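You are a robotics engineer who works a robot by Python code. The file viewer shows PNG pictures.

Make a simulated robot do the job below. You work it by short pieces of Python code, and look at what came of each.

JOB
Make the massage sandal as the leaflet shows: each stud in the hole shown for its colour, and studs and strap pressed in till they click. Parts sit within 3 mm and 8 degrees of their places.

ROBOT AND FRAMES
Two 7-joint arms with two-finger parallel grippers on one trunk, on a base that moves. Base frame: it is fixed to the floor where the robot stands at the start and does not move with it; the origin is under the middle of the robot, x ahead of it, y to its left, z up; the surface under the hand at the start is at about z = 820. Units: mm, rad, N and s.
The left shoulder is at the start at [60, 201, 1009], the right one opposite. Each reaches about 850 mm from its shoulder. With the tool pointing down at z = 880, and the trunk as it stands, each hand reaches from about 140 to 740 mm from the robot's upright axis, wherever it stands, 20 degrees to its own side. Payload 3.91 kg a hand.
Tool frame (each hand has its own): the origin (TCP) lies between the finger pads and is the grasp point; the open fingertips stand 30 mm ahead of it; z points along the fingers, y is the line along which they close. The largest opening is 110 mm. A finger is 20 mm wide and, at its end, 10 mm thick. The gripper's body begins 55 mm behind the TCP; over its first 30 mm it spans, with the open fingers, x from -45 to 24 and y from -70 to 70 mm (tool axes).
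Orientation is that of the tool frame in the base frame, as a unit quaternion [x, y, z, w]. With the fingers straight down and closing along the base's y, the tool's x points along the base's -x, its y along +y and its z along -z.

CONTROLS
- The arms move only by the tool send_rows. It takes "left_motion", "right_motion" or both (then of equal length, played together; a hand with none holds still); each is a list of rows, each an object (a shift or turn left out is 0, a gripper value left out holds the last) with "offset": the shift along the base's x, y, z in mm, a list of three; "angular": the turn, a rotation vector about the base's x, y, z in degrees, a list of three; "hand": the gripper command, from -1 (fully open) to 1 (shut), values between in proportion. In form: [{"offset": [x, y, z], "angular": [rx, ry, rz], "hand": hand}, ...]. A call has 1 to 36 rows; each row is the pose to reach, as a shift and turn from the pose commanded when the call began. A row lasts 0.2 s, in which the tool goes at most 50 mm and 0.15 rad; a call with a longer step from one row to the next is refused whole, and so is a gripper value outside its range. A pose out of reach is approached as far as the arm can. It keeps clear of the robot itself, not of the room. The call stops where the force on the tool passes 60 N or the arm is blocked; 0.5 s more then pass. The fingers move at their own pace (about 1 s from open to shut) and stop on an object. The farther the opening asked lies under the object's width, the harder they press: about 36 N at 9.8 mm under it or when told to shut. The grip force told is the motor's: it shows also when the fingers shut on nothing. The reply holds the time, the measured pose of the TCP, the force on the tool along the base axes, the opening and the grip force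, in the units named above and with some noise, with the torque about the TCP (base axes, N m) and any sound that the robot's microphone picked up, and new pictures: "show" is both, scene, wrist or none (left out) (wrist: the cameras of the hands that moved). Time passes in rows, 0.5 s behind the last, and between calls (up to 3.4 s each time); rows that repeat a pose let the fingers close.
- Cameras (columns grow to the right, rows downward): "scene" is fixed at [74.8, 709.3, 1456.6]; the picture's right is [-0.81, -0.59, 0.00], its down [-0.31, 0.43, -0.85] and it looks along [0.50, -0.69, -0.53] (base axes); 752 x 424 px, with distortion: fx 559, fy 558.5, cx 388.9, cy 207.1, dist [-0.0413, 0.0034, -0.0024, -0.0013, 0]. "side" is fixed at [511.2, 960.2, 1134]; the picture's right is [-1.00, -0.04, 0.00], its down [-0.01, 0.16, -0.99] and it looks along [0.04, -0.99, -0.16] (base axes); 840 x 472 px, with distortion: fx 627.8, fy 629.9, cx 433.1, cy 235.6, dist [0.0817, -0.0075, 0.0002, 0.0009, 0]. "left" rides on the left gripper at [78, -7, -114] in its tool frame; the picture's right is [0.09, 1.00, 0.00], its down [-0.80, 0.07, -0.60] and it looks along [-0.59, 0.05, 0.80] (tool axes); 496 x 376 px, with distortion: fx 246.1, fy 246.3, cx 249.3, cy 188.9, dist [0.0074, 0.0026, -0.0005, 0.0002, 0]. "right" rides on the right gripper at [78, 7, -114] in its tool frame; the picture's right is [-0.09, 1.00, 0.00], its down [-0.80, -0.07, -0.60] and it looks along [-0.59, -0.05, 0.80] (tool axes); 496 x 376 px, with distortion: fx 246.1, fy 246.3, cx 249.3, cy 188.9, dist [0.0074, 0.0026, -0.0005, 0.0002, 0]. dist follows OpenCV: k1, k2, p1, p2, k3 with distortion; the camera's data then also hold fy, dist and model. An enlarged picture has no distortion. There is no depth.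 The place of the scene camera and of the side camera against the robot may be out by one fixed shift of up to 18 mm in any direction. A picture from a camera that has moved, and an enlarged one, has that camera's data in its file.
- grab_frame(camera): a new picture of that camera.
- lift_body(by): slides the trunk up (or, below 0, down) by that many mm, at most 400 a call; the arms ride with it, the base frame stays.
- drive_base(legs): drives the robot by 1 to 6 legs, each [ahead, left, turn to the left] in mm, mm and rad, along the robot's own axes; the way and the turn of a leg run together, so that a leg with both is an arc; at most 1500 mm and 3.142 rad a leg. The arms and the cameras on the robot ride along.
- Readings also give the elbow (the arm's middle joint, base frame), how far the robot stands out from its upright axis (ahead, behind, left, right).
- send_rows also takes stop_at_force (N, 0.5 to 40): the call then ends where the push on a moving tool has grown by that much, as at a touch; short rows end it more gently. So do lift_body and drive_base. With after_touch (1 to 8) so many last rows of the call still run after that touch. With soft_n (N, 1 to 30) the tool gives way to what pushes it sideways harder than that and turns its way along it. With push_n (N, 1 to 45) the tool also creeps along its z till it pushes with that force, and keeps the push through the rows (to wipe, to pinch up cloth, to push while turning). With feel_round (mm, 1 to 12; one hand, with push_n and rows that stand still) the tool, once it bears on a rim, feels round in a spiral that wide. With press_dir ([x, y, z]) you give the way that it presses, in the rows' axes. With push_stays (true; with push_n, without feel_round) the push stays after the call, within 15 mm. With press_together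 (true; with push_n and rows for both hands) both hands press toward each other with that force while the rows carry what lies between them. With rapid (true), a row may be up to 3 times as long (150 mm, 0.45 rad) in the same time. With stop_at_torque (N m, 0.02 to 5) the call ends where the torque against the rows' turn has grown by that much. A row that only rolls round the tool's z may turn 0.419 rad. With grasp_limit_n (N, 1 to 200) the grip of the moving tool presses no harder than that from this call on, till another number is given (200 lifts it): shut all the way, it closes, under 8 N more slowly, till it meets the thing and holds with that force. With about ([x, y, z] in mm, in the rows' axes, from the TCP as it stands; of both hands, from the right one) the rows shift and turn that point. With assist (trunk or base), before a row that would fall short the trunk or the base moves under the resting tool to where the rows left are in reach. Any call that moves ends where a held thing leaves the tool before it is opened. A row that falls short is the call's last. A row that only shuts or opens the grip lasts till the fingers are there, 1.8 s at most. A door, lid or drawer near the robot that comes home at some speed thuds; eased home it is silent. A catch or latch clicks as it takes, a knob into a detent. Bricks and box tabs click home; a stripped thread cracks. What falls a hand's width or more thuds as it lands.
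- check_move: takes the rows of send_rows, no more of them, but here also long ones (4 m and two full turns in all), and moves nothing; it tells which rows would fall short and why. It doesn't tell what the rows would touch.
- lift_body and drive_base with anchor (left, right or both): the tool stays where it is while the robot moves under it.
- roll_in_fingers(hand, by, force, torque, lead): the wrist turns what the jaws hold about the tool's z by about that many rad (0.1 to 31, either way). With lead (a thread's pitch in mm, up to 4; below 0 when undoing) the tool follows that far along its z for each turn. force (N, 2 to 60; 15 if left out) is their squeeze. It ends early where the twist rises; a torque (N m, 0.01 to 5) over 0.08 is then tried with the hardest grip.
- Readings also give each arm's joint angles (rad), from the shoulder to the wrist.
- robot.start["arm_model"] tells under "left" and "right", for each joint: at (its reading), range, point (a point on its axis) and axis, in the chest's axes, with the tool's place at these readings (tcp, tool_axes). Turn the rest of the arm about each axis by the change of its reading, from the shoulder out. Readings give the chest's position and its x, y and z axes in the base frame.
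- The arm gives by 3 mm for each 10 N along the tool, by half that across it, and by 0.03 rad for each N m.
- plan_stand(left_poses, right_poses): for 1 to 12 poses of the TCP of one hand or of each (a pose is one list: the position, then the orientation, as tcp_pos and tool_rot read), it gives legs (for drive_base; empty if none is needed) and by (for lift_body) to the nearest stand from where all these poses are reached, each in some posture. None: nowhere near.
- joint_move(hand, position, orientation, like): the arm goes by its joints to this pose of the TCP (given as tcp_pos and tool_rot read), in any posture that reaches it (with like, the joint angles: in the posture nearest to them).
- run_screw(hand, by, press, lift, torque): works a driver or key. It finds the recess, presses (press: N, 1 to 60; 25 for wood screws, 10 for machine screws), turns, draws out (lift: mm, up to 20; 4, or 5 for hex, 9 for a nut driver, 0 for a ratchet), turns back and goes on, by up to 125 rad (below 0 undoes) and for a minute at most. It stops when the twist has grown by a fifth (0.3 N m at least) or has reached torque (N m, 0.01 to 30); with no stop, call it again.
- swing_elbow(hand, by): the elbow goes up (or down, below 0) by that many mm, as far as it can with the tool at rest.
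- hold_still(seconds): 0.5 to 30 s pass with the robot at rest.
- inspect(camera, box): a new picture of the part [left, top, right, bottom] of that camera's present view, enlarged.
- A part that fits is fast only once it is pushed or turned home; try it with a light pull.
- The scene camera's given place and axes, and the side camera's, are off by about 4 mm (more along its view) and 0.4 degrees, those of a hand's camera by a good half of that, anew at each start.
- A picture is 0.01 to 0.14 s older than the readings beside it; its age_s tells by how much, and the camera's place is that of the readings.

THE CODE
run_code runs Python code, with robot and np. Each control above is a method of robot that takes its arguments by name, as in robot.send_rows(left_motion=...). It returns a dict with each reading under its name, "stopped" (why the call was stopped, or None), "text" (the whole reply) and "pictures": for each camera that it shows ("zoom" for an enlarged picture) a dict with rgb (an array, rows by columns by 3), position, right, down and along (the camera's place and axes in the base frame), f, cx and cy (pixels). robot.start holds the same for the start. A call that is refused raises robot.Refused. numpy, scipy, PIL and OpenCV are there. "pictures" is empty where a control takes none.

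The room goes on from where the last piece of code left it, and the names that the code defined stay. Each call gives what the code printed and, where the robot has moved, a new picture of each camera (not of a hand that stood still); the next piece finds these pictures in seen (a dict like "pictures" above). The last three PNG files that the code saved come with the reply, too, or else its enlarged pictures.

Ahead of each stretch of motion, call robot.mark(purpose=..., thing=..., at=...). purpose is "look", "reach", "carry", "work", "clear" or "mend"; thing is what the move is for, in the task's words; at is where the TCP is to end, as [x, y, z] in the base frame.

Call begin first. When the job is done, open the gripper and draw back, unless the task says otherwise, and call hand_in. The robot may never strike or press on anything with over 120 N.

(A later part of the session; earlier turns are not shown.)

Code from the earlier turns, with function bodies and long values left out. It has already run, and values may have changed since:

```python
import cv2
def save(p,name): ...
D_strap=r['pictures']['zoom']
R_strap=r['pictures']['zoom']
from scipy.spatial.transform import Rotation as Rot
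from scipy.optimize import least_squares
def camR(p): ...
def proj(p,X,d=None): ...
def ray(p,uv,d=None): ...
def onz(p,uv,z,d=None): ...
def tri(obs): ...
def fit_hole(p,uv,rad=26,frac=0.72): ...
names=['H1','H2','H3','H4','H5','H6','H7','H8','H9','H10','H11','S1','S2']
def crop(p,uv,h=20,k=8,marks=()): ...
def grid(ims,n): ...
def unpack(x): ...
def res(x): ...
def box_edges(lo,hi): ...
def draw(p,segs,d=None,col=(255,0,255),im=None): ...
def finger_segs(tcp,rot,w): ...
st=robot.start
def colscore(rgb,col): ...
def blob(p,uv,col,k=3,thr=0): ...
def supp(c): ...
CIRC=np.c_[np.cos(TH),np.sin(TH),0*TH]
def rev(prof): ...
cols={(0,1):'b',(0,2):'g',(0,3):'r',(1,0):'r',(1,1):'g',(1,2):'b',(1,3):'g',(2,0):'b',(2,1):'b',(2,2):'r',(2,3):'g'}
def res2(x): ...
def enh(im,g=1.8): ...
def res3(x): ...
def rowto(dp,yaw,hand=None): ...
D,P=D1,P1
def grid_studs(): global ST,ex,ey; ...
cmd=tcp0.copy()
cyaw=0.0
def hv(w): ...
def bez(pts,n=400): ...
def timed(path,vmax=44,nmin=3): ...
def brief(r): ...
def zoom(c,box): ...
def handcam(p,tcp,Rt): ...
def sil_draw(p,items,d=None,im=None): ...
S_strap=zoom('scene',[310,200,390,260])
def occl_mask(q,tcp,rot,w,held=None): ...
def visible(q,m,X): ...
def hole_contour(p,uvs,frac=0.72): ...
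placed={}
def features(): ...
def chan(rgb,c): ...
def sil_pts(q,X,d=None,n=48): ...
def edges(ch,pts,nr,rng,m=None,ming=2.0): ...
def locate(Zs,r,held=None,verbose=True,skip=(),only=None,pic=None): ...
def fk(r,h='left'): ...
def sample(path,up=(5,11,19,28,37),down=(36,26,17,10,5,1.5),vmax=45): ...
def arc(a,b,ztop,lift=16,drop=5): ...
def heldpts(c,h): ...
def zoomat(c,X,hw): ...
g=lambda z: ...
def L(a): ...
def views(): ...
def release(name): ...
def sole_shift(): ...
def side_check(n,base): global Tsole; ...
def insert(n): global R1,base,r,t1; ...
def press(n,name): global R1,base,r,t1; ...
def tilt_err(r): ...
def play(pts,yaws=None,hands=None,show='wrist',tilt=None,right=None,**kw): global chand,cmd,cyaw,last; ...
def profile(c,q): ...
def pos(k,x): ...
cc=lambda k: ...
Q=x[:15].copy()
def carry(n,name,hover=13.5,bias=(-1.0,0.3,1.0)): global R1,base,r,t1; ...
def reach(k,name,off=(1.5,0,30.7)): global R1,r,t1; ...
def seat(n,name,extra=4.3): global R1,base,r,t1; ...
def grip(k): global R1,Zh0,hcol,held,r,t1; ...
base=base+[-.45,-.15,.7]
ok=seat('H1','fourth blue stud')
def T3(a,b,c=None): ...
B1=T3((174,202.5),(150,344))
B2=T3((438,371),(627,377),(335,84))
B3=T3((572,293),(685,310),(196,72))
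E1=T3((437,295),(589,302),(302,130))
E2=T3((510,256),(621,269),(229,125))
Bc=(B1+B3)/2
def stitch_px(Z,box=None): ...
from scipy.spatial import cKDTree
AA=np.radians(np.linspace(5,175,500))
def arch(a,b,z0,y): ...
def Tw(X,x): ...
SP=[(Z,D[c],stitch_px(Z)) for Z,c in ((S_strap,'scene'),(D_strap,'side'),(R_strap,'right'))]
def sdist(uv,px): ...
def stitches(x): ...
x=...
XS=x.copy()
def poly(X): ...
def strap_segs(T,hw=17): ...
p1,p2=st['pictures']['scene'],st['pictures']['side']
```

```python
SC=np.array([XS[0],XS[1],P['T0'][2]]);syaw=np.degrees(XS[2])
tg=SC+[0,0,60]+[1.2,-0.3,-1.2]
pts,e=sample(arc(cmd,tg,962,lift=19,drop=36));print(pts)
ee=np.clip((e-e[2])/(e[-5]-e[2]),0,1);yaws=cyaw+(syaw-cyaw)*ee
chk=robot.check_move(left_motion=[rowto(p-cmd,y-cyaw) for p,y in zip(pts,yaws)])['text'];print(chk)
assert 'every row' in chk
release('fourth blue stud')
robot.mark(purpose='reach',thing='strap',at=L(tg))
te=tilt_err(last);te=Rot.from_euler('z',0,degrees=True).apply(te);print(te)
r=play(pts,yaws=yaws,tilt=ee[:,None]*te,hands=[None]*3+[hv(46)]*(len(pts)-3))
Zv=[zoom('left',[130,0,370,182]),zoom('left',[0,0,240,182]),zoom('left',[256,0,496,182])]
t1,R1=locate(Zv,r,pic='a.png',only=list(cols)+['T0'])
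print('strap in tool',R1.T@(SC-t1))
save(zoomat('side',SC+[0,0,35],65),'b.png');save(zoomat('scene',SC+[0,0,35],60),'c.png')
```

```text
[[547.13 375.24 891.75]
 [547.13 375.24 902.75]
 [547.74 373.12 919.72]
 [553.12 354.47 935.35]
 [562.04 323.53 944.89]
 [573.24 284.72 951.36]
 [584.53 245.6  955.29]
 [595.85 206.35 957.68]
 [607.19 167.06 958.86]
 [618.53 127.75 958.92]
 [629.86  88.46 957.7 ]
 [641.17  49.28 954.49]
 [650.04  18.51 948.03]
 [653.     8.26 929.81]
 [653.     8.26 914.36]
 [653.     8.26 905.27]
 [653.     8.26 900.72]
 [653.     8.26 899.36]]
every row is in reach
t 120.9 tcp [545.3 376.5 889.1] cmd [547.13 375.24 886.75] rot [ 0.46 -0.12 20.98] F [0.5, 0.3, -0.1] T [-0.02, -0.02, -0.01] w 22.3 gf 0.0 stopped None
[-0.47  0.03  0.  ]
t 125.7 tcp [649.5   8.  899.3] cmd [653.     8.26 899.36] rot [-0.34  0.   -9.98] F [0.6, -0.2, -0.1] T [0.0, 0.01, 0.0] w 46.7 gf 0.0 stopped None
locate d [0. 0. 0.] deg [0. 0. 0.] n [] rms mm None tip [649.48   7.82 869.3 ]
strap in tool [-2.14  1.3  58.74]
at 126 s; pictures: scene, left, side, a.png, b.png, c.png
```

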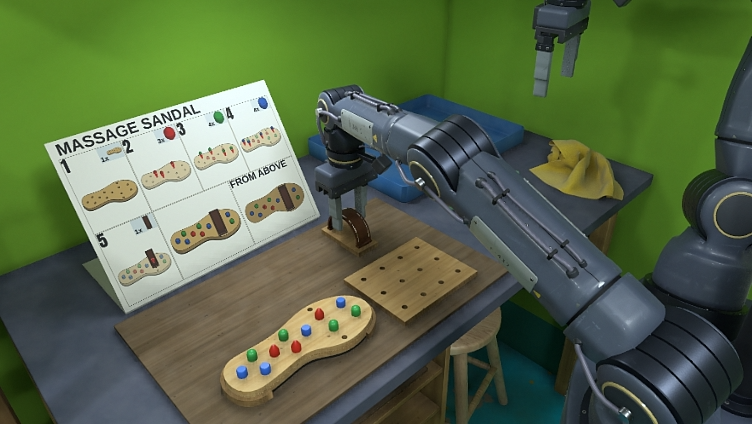

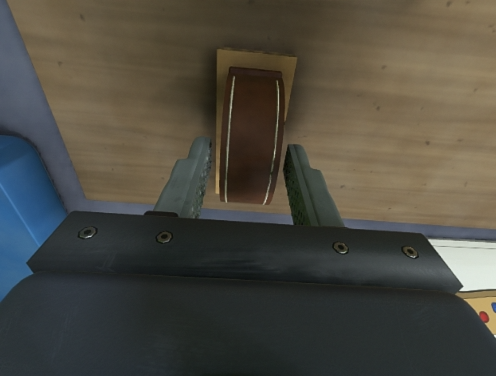

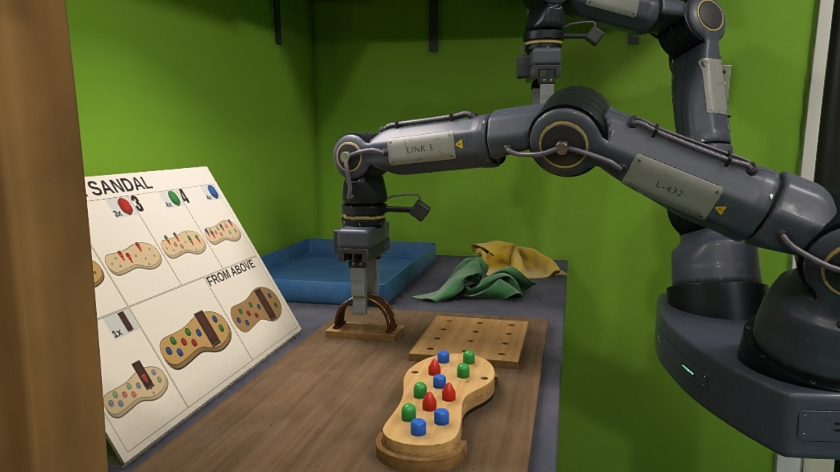

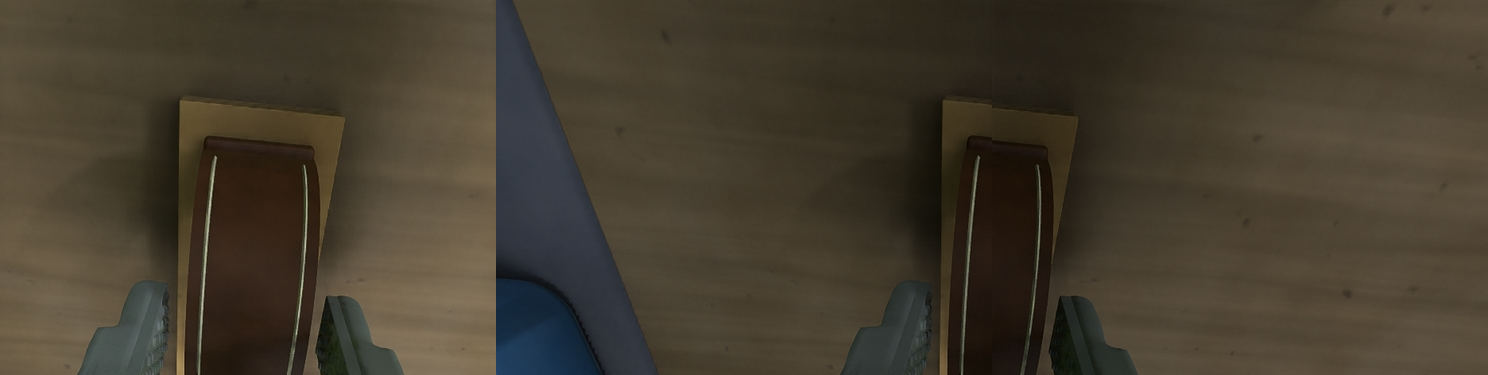

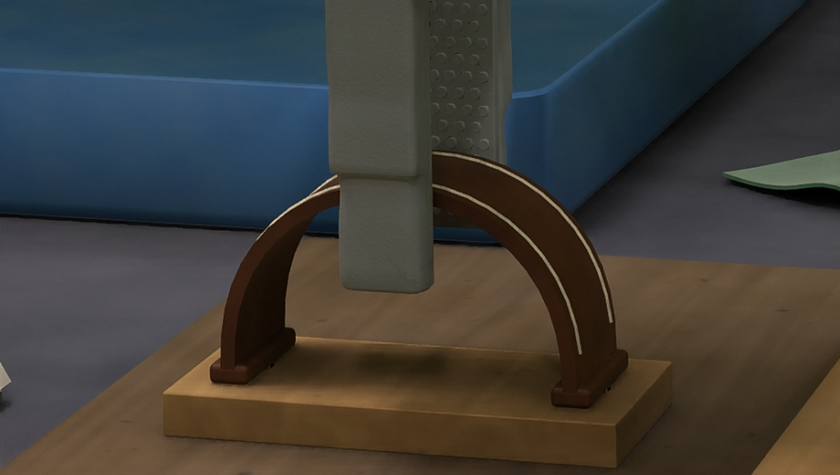

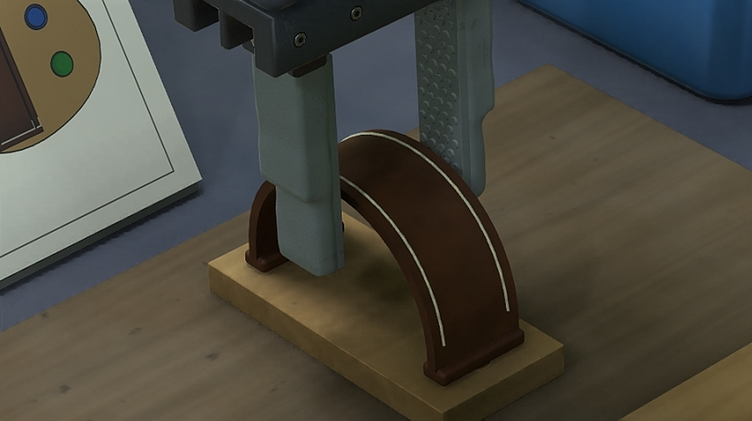

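```python
def stitch_px2(Z):
    f=Z['rgb'].astype(float);g=f[...,1]
    th=g-cv2.morphologyEx(g,cv2.MORPH_OPEN,np.ones((13,13)))
    ys,xs=np.nonzero((th>45)&(g>75));return np.c_[xs,ys].astype(float)
STI=stitches(XS)
def fit_strap(views_,c0,R0,pr=0.004,thrs=(12,6,4)):
    x=np.zeros(6);T=lambda X,x:X@(Rot.from_rotvec(x[3:]).as_matrix()@R0).T+c0+x[:3]
    SP=[(Z,d,stitch_px2(Z)) for Z,d in views_]
    for thr in thrs:
        sel=[(Z,d,px[sdist(proj(Z,T(STI,x),d),px)[1]<thr]) for Z,d,px in SP]
        so=least_squares(lambda x:np.concatenate([sdist(proj(Z,T(STI,x),d),px)[0]/3 for Z,d,px in sel]+[x[:3]/2,x[3:]/pr]),x,loss='soft_l1',x_scale=[1,1,1,.02,.02,.02]);x=so.x
    print('strap d',x[:3],np.degrees(x[3:]),3*np.sqrt(np.mean(so.fun**2)),[len(s_[2]) for s_ in sel])
    return c0+x[:3],Rot.from_rotvec(x[3:]).as_matrix()@R0
RS0=Rot.from_rotvec([0,0,XS[2]]).as_matrix()
Zh=zoom('left',[140,45,360,212]);q=handcam(Zh,t1,R1)
c,Rs=fit_strap([(q,None)],SC,RS0)
print('strap in tool',R1.T@(c-t1),'crown',R1.T@(c+Rs@[0,0,50]-t1))
save(draw(q,poly(STI@Rs.T+c)),'a.png')
```

```text
strap d [-0.71 -0.84 -1.51] [-0.3   0.02 -0.34] 0.9601277412492539 [1534]
strap in tool [-1.58  0.36 60.26] crown [-1.58  0.32 10.26]
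at 126 s; pictures: a.png
```

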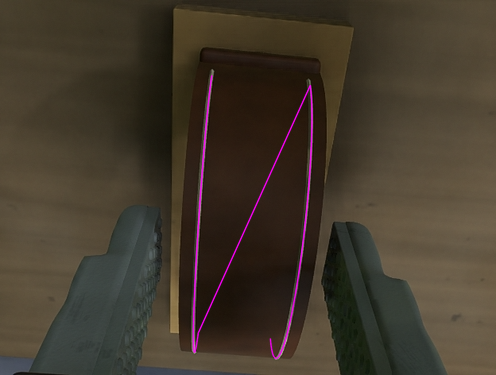

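```python
def sole_shift():
    Zs=[(zoom('side',[380,340,505,445]),D['side']),(zoom('scene',[225,285,375,390]),D['scene'])]
    c=np.mean([P[n] for n in names],0);x=np.zeros(3)
    def T(X,x): return (X-c)@Rot.from_rotvec([0,0,x[2]]).as_matrix().T+c+[x[0],x[1],0]
    chs=[{k:chan(Z['rgb'],k) for k in 'hrgb'} for Z,d in Zs]
    for rng in (2.2,1.2,0.7):
        obs=[]
        for (Z,d),ch in zip(Zs,chs):
            for n,k,X in features():
                if n not in names: continue
                sc=Z['f']/np.linalg.norm(P[n]-Z['position'])
                pts,nr,X3=sil_pts(Z,X,d);pts=proj(Z,T(X3,x),d);off,ok=edges(ch[k],pts,nr,max(2,rng*sc),ming=5)
                if ok.sum()>=42: obs.append((Z,d,X3[ok],(pts+nr*off[:,None])[ok],nr[ok],sc))
        def f(x):
            o=[]
            for Z,d,X3,pt,nr,sc in obs:
                e=((proj(Z,T(X3,x),d)-pt)*nr).sum(1)/sc;o.append((e-e.mean())/.1)
            return np.concatenate(o)
        x=least_squares(f,x,loss='soft_l1',x_scale=[1,1,.01]).x
    print('sole shift',x[:2],round(np.degrees(x[2]),2),len(obs))
    return lambda X:T(X,x)
Ts=sole_shift();s1,s2_=Ts(P['S1']),Ts(P['S2']);SM=(s1+s2_)/2;tyaw=np.degrees(np.arctan2(*(s1-s2_)[[1,0]]));print(SM,tyaw)
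r=play([cmd.copy()],hands=[1],show='none')
t1=np.array(r['left_tcp_pos']);R1=Rot.from_quat(r['left_tool_rot']).as_matrix()
Zh=zoom('left',[140,45,360,212]);c,Rs=fit_strap([(handcam(Zh,t1,R1),None)],SC,RS0)
sh_t,sh_R=R1.T@(c-t1),R1.T@Rs;print('strap in tool',sh_t)
cw,Rw=fit_strap([(zoomat('side',SC+[0,0,30],55),D['side']),(zoomat('scene',SC+[0,0,25],50),D['scene'])],SC,RS0)
print(cw,np.degrees(Rot.from_matrix(Rw).as_rotvec()))
assert 27<r['left_width']<34 and np.linalg.norm(r['left_force'])<5
dyaw=tyaw-np.degrees(np.arctan2(Rw[1,0],Rw[0,0]))
tg=SM+[0,0,14]-R1@sh_t-[-1.5,-0.1,1.4]
pts,e=sample(arc(cmd,tg,968,lift=18,drop=22));print(dyaw,tg)
ee=np.clip((e-e[2])/(e[-4]-e[2]),0,1)
robot.mark(purpose='carry',thing='strap',at=L(tg-[0,0,14]))
r=play(pts,yaws=cyaw+dyaw*ee)
t1=np.array(r['left_tcp_pos']);R1=Rot.from_quat(r['left_tool_rot']).as_matrix()
Zd=zoomat('side',SM+[0,0,30],70);Zs=zoomat('scene',SM+[0,0,30],65)
cw,Rw=fit_strap([(Zd,D['side']),(Zs,D['scene'])],t1+R1@sh_t,R1@sh_R,thrs=(18,8,4))
print('pegs to go',s1-(cw+Rw@[42.4,0,0]),s2_-(cw+Rw@[-42.4,0,0]),np.degrees(Rot.from_matrix(Rw).as_rotvec()))
save(Zd,'a.png');save(Zs,'b.png')
```

```text
sole shift [-0.68  0.76] -0.29 26
[517.59 227.8  853.74] -10.478829369221371
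t 127.0 tcp [650.6   8.9 900.5] cmd [653.     8.26 899.36] rot [-0.34  0.   -9.98] F [-1.4, -1.0, 2.1] T [-0.05, -0.07, -0.01] w 33.4 gf 35.9 stopped None
strap d [-0.32 -0.   -1.27] [-0.23  0.01 -0.25] 1.0248936447961867 [1594]
strap in tool [-0.89  0.18 61.22]
strap d [0.14 0.26 0.09] [-0.13 -1.51 -0.02] 1.0868115249050323 [2663, 1640]
[651.94   8.81 840.65] [  0.01  -1.52 -10.07]
-0.4041436186582228 [518.21 228.25 927.56]
t 130.2 tcp [516.6 228.2 928.2] cmd [518.21 228.25 927.56] rot [ -0.11   0.11 -10.33] F [0.0, 0.2, -0.1] T [0.03, 0.0, 0.01] w 33.4 gf 35.8 stopped None
strap d [ 0.67 -0.18  0.39] [ 0.11 -1.43  0.09] 1.0691071688976124 [2920, 1682]
pegs to go [ -0.45  -0.06 -14.58] [ -0.47  -0.18 -12.68] [  0.24  -1.31 -10.55]
at 130 s; pictures: scene, left, side, a.png, b.png
```

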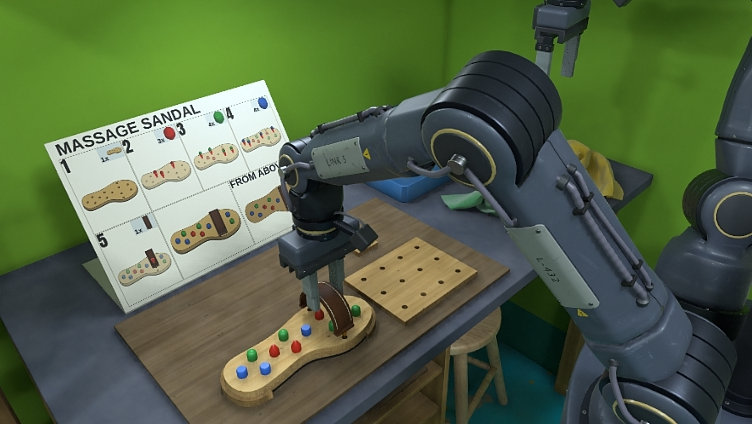

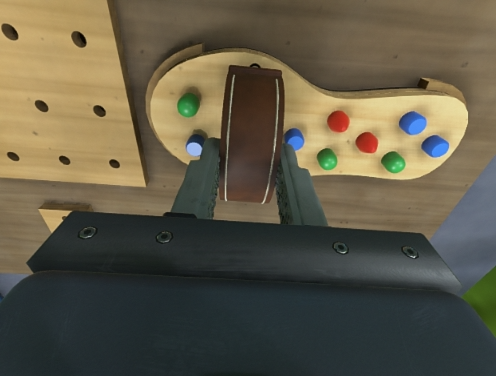

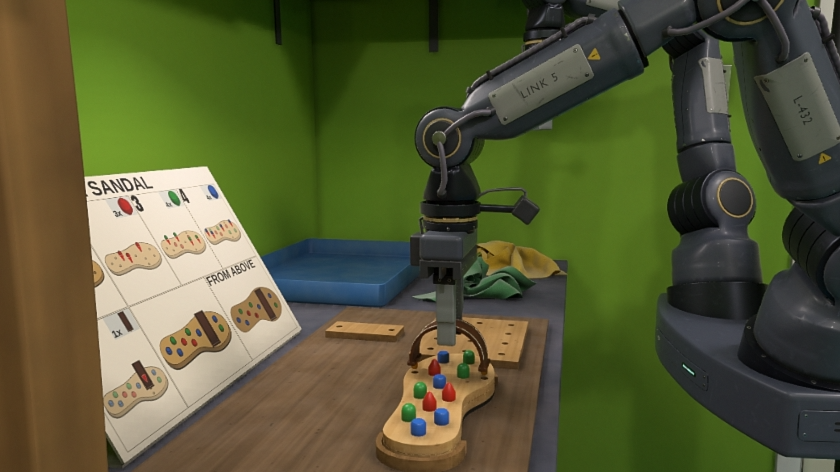

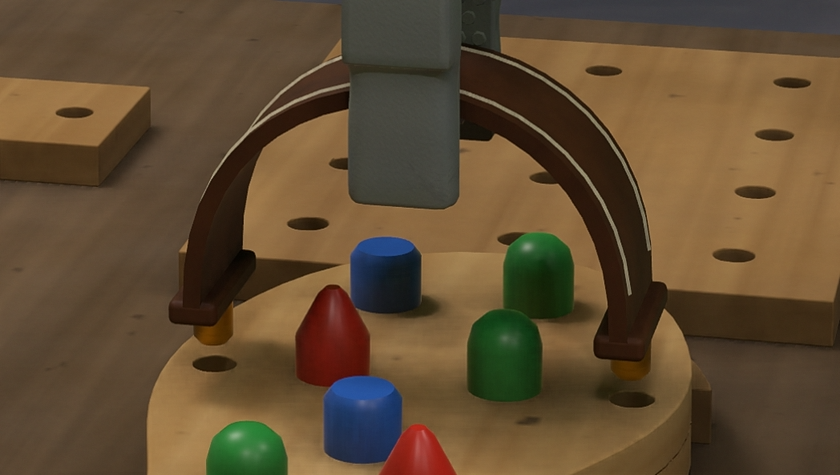

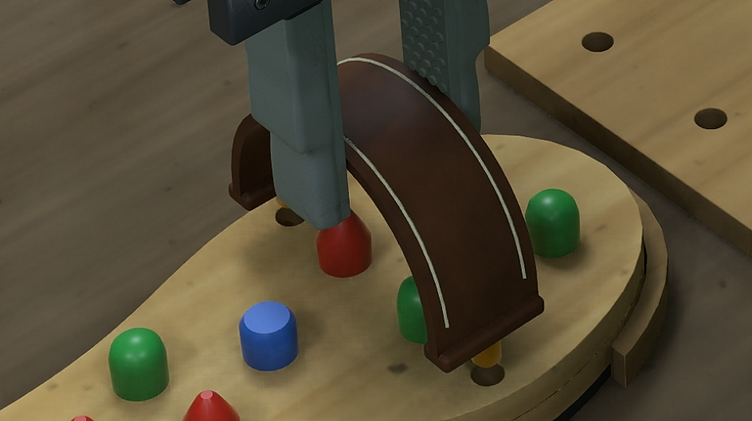

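```python
ims=[]
for cam,S in (('side',s1),('side',s2_),('scene',s1),('scene',s2_)):
    Z=zoomat(cam,S+[0,0,7],45);c=proj(Z,S+[0,0,5],D[cam])[0]
    Zc=dict(Z);k=2;h=80;Zc['rgb']=enh(crop(Z,c,h,k),1.6);Zc['f']=Z['f']*k;Zc['cx']=(Z['cx']-c[0]+h)*k;Zc['cy']=(Z['cy']-c[1]+h)*k
    peg=np.r_[CIRC*3.9+[0,0,-3],CIRC*3.9+[0,0,-7.2],CIRC*2.4+[0,0,-8.8]]+S+[0,0,13.7]
    ims.append(np.vstack([Zc['rgb'],sil_draw(Zc,[peg,CIRC*4.4+S],D[cam])]))
save(np.hstack(ims),'a.png')
Zh_s0=zoom('left',[140,45,360,212])
```

```text
at 130 s; pictures: a.png
```

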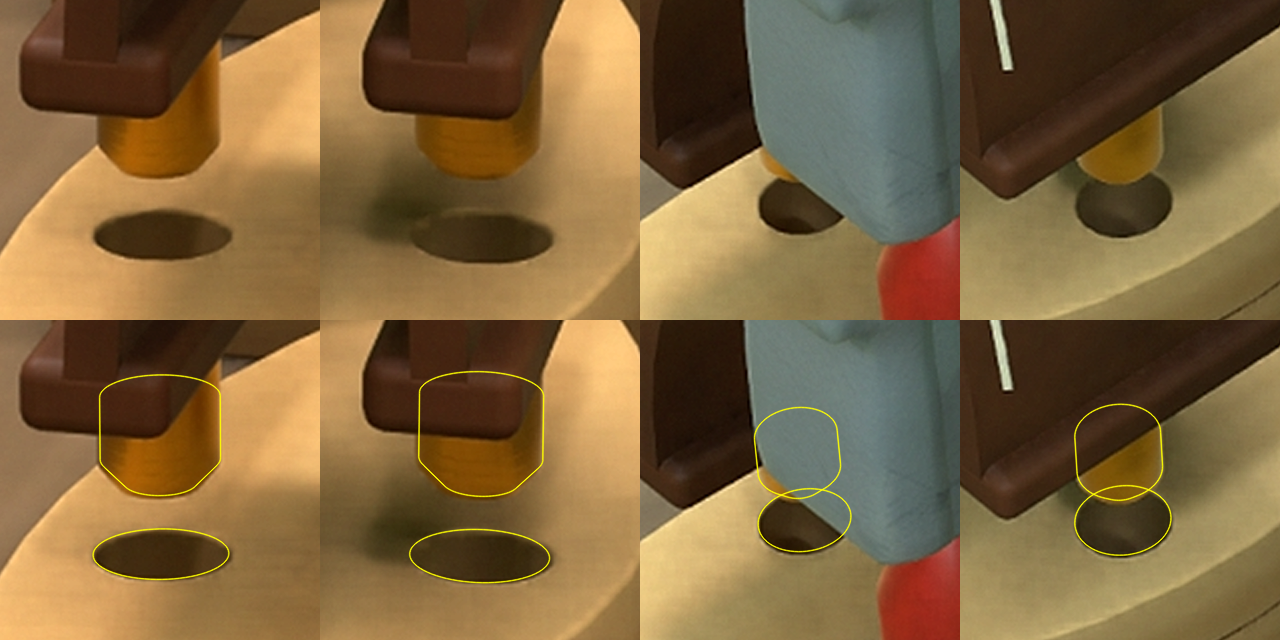

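```python
c0=cmd.copy()
robot.mark(purpose='work',thing='strap',at=L(c0+[-.2,0,-13.6]))
r=play([c0+[-.2,0,-z] for z in (2,5.5,9,12,15,17.5,19.3)],stop_at_force=28,show='none')
Zd=zoomat('side',SM+[0,0,25],70);Zs=zoomat('scene',SM+[0,0,25],65);save(Zd,'a.png');save(Zs,'b.png')
Zh_s1=zoom('left',[140,45,360,212]);save(np.hstack([Zh_s0['rgb'],Zh_s1['rgb']]),'c.png')
print(r['text'][-300:])
```

```text
t 132.0 tcp [515.8 227.5 912.3] cmd [518.01 228.25 908.26] rot [ -0.23   0.   -10.33] F [0.3, 0.8, 14.3] T [-0.07, 0.15, 0.0] w 33.4 gf 35.4 stopped None
HEARD snap
urn about the tool's z of: [3.316, -4.014]
trunk travel left (down, up): [-453.0, 137.0]
robot x, y, heading: [1.7, -2.9, -0.003]
stands out: [564.0, 287.0, 360.0, 386.0]
chest position: [0.6, 0.1, 1010.0]
chest axes: [[1.0, 0.0001, -0.001], [-0.0001, 1.0, 0.0002], [0.001, -0.0002, 1.0]]
heard: snap
at 132 s; pictures: scene, left, side, a.png, b.png, c.png
```

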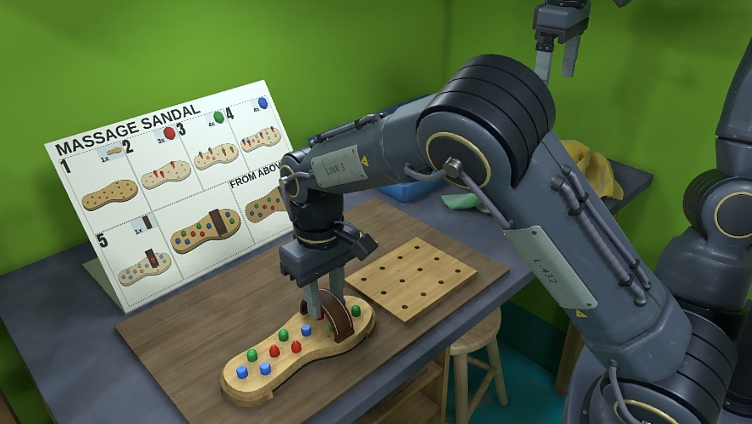

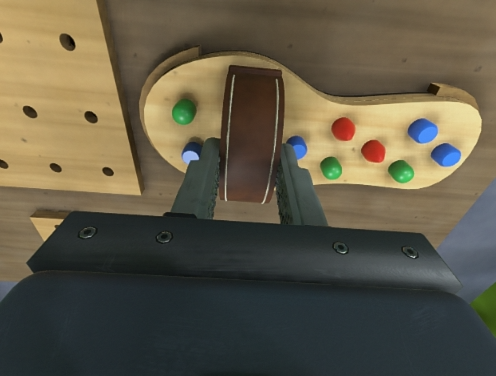

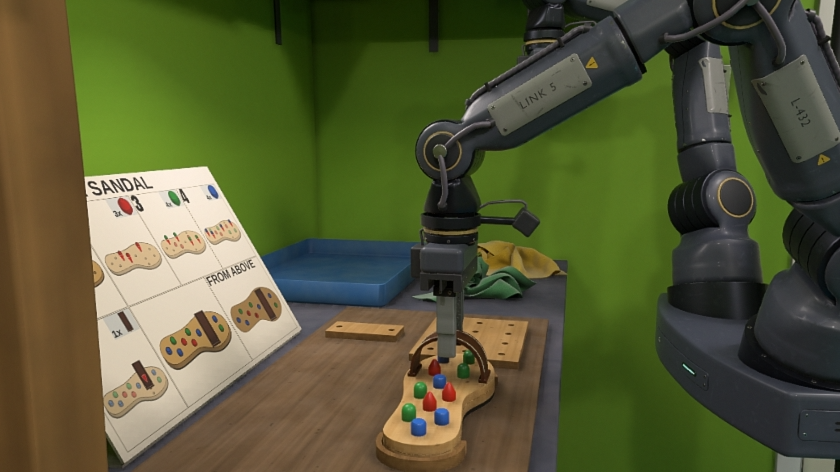

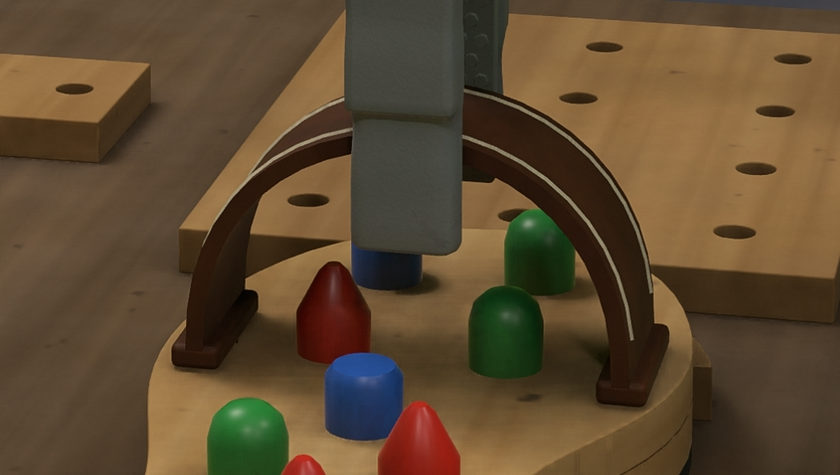

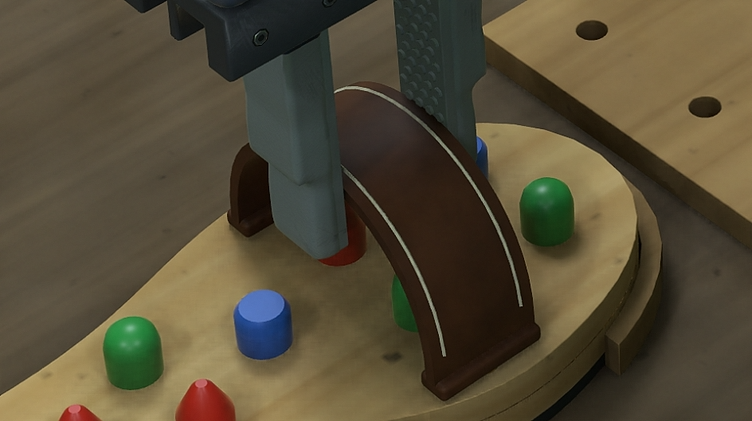

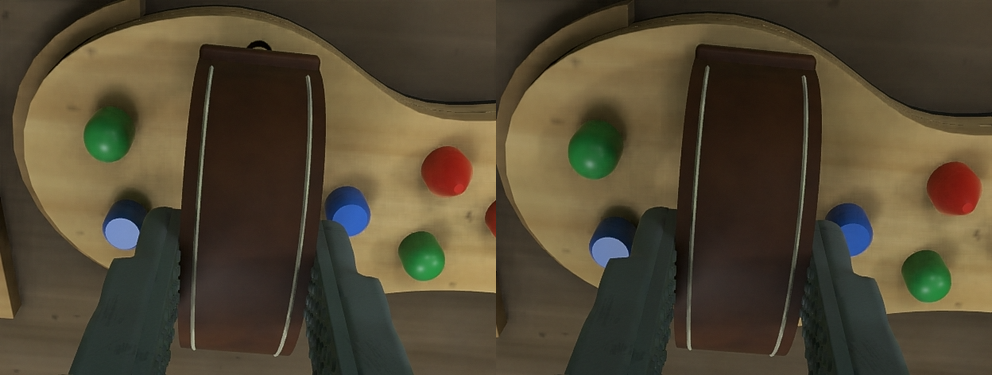

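```python
Zd_a=Zd
r=play([cmd+[0,0,-2],cmd+[0,0,-3.5]],show='none')
up=0.38*r['left_force'][2]+2.6
r=play([cmd+[0,0,up*.4],cmd+[0,0,up*.8],cmd+[0,0,up]],show='none')
Zd=zoomat('side',SM+[0,0,25],70);save(Zd,'a.png')
Zh_s2=zoom('left',[140,45,360,212]);save(np.hstack([Zh_s1['rgb'],Zh_s2['rgb']]),'c.png')
def shift(A,B,box):
    x0,y0,x1,y1=box;m=22
    t=A['rgb'][y0:y1,x0:x1];s=B['rgb'][y0-m:y1+m,x0-m:x1+m]
    R=cv2.matchTemplate(s,t,cv2.TM_CCOEFF_NORMED);R=cv2.resize(R,None,fx=8,fy=8,interpolation=cv2.INTER_CUBIC);_,v,_,l=cv2.minMaxLoc(R);return (np.array(l)+.5)/8-.5-m,round(v,2)
for n,b in (('far foot',(165,330,235,375)),('near foot',(590,365,660,412)),('green',(462,280,550,385)),('knot',(510,388,550,408))): print(n,shift(Zd_a,Zd,b))
```

```text
t 132.6 tcp [515.8 227.5 912.3] cmd [518.01 228.25 904.76] rot [ -0.23   0.   -10.33] F [-1.0, 1.9, 20.7] T [-0.09, 0.17, -0.01] w 33.4 gf 35.6 stopped None
t 133.7 tcp [516.4 228.7 914.7] cmd [518.01 228.25 915.22] rot [ -0.46  -0.11 -10.44] F [1.3, -0.6, -3.8] T [-0.15, -0.05, 0.0] w 33.4 gf 36.1 stopped None
far foot (array([ 0.06, -1.94]), 1.0)
near foot (array([ 0.31, -1.81]), 1.0)
green (array([ 0.19, -1.81]), 1.0)
knot (array([-0.06, -1.56]), 0.99)
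at 134 s; pictures: scene, side, a.png, c.png
```

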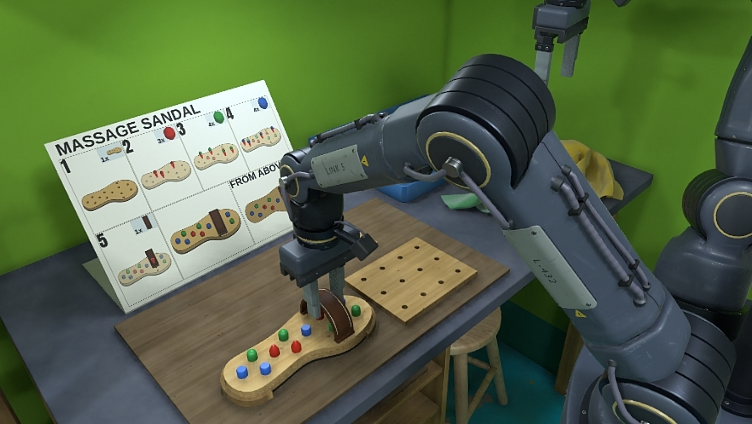

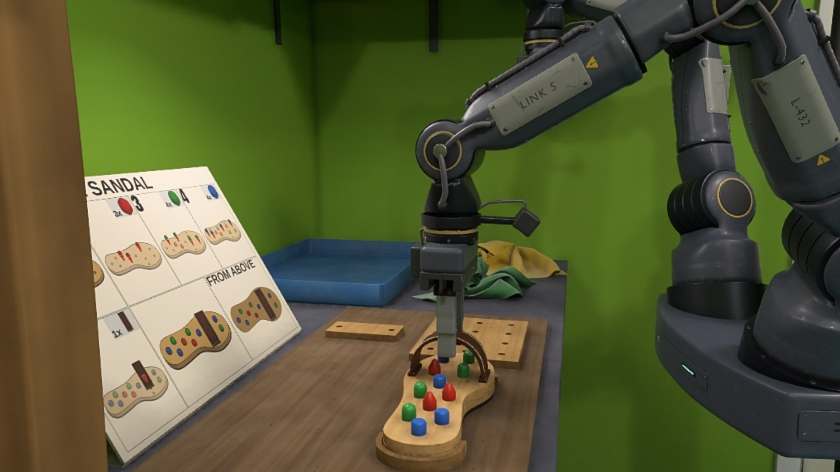

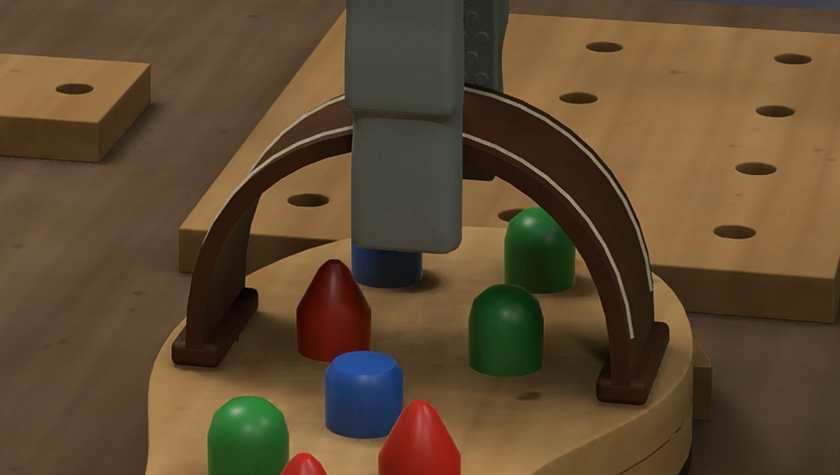

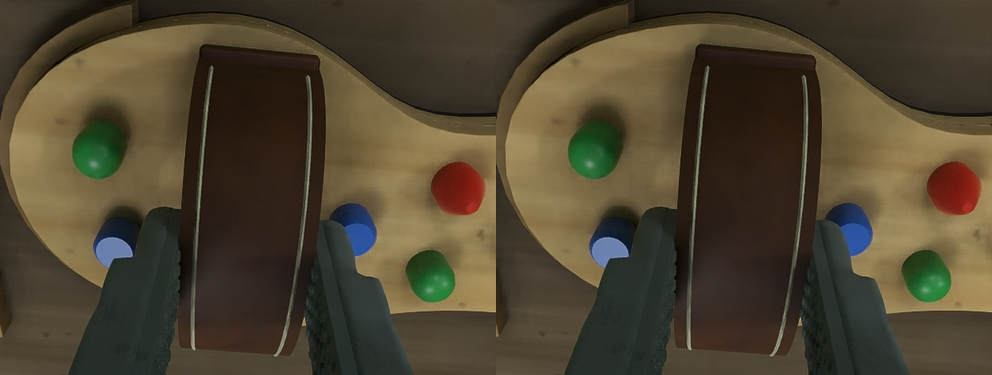

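```python
tg=cmd+[-55,0,135]
robot.mark(purpose='clear',thing='strap',at=L(tg))
path=np.r_[[cmd],bez([cmd+[0,0,35],cmd+[0,0,85],tg])]
pts,e=sample(path,up=(6,15,26,35),down=(34,22,11,4))
r=play([cmd.copy()]+list(pts),hands=[hv(50)]+[None]*2+[-1]*(len(pts)-2))
Ts=sole_shift()
Zd=zoom('side',[365,325,515,470]);Zs=zoom('scene',[210,275,390,410]);Zl=zoom('left',[160,50,400,200])
save(Zd,'a.png');save(Zs,'b.png');save(Zl,'c.png')
# height and place of each stud against its hole
for n in placed:
    ob=[];X=rev(profile(placed[n],Q))+Ts(P[n])
    for cam in ('side','scene'):
        Z=zoomat(cam,P[n]+[0,0,8],45);sc=Z['f']/np.linalg.norm(P[n]-Z['position'])
        pts_,nr,X3=sil_pts(Z,X,D[cam]);off,ok=edges(chan(Z['rgb'],placed[n]),pts_,nr,1.5*sc,ming=4)
        ob.append((Z,D[cam],X3[ok],(pts_+nr*off[:,None])[ok],nr[ok],sc))
    so=least_squares(lambda x:np.concatenate([((proj(Z,X3+x,d)-pt)*nr).sum(1)/sc/.1 for Z,d,X3,pt,nr,sc in ob if len(X3)]),np.zeros(3),loss='cauchy')
    print(n,placed[n],so.x,[len(o[2]) for o in ob])
```

```text
t 137.1 tcp [ 461.6  228.8 1050.6] cmd [ 463.01  228.25 1050.22] rot [ -0.34   0.   -10.44] F [0.3, 0.7, 0.2] T [-0.02, 0.0, 0.01] w 110.0 gf 0.0 stopped None
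sole shift [-0.84  0.8 ] -0.27 16
H5 r [-0.1   0.    0.06] [48, 48]
H4 r [-0.13  0.07  0.07] [48, 48]
H8 r [-0.1   0.17  0.06] [48, 46]
H6 g [-0.1   0.12  0.12] [45, 43]
H3 g [-0.15  0.17  0.15] [43, 47]
H11 g [ 0.01  0.13 -0.  ] [34, 35]
H9 g [-0.13  0.14  0.16] [32, 19]
H10 b [0.08 0.41 0.14] [37, 16]
H7 b [-0.1   0.11  0.15] [48, 48]
H2 b [-0.14  0.12  0.19] [48, 48]
H1 b [-0.17  0.15  0.21] [48, 48]
at 137 s; pictures: scene, left, side, a.png, b.png, c.png
```

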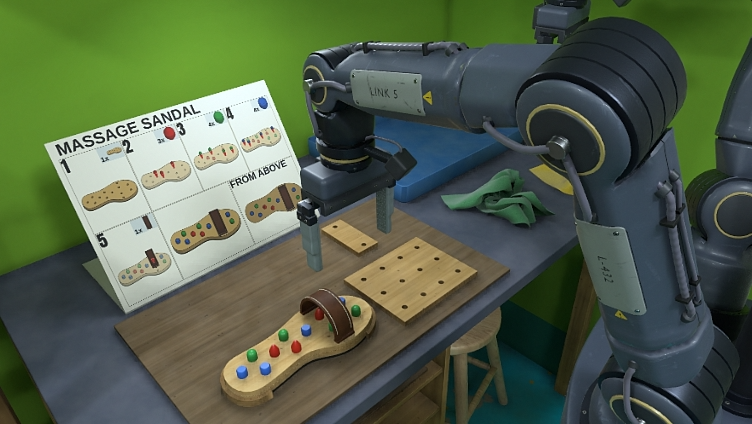

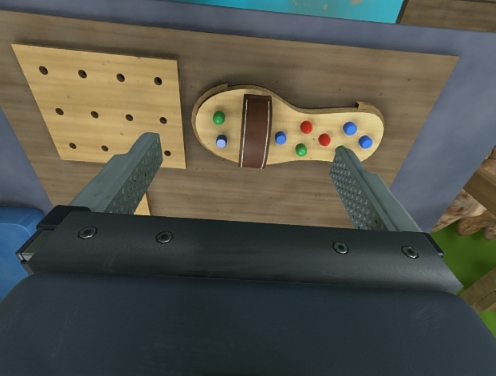

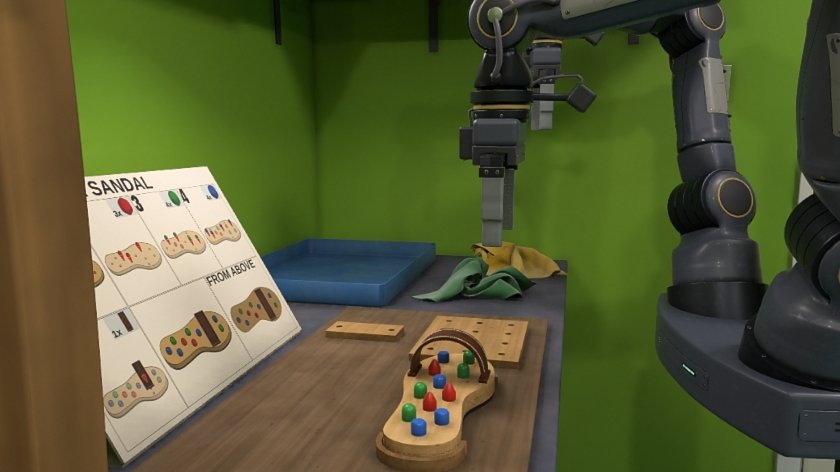

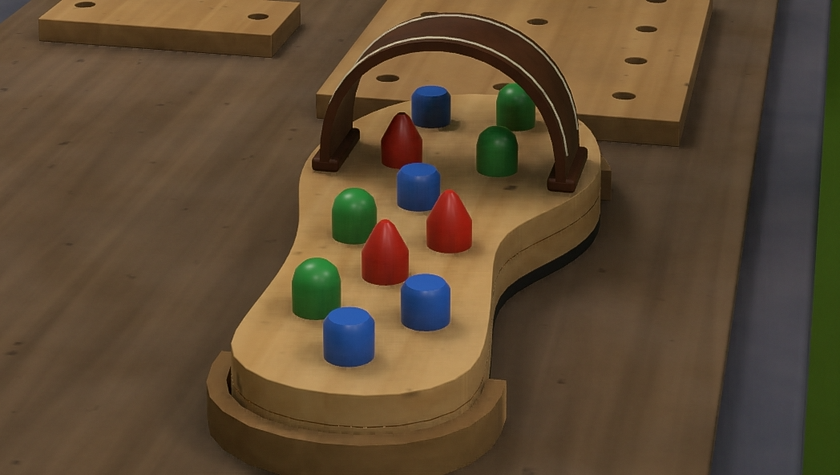

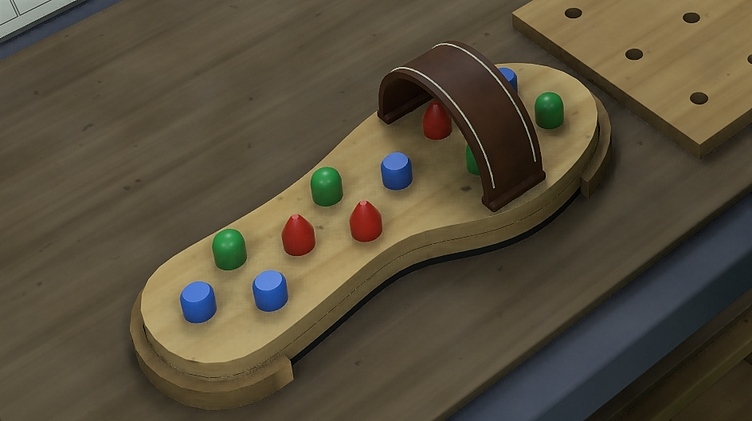

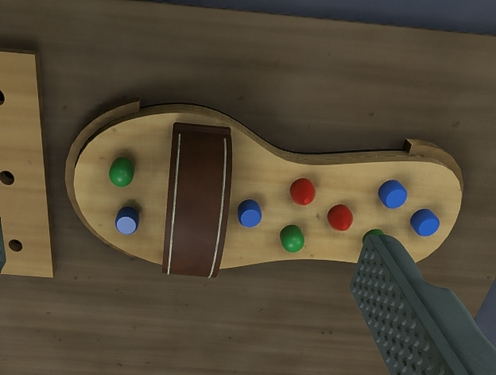

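Request:
hand_in()

```text
Handed in.
```

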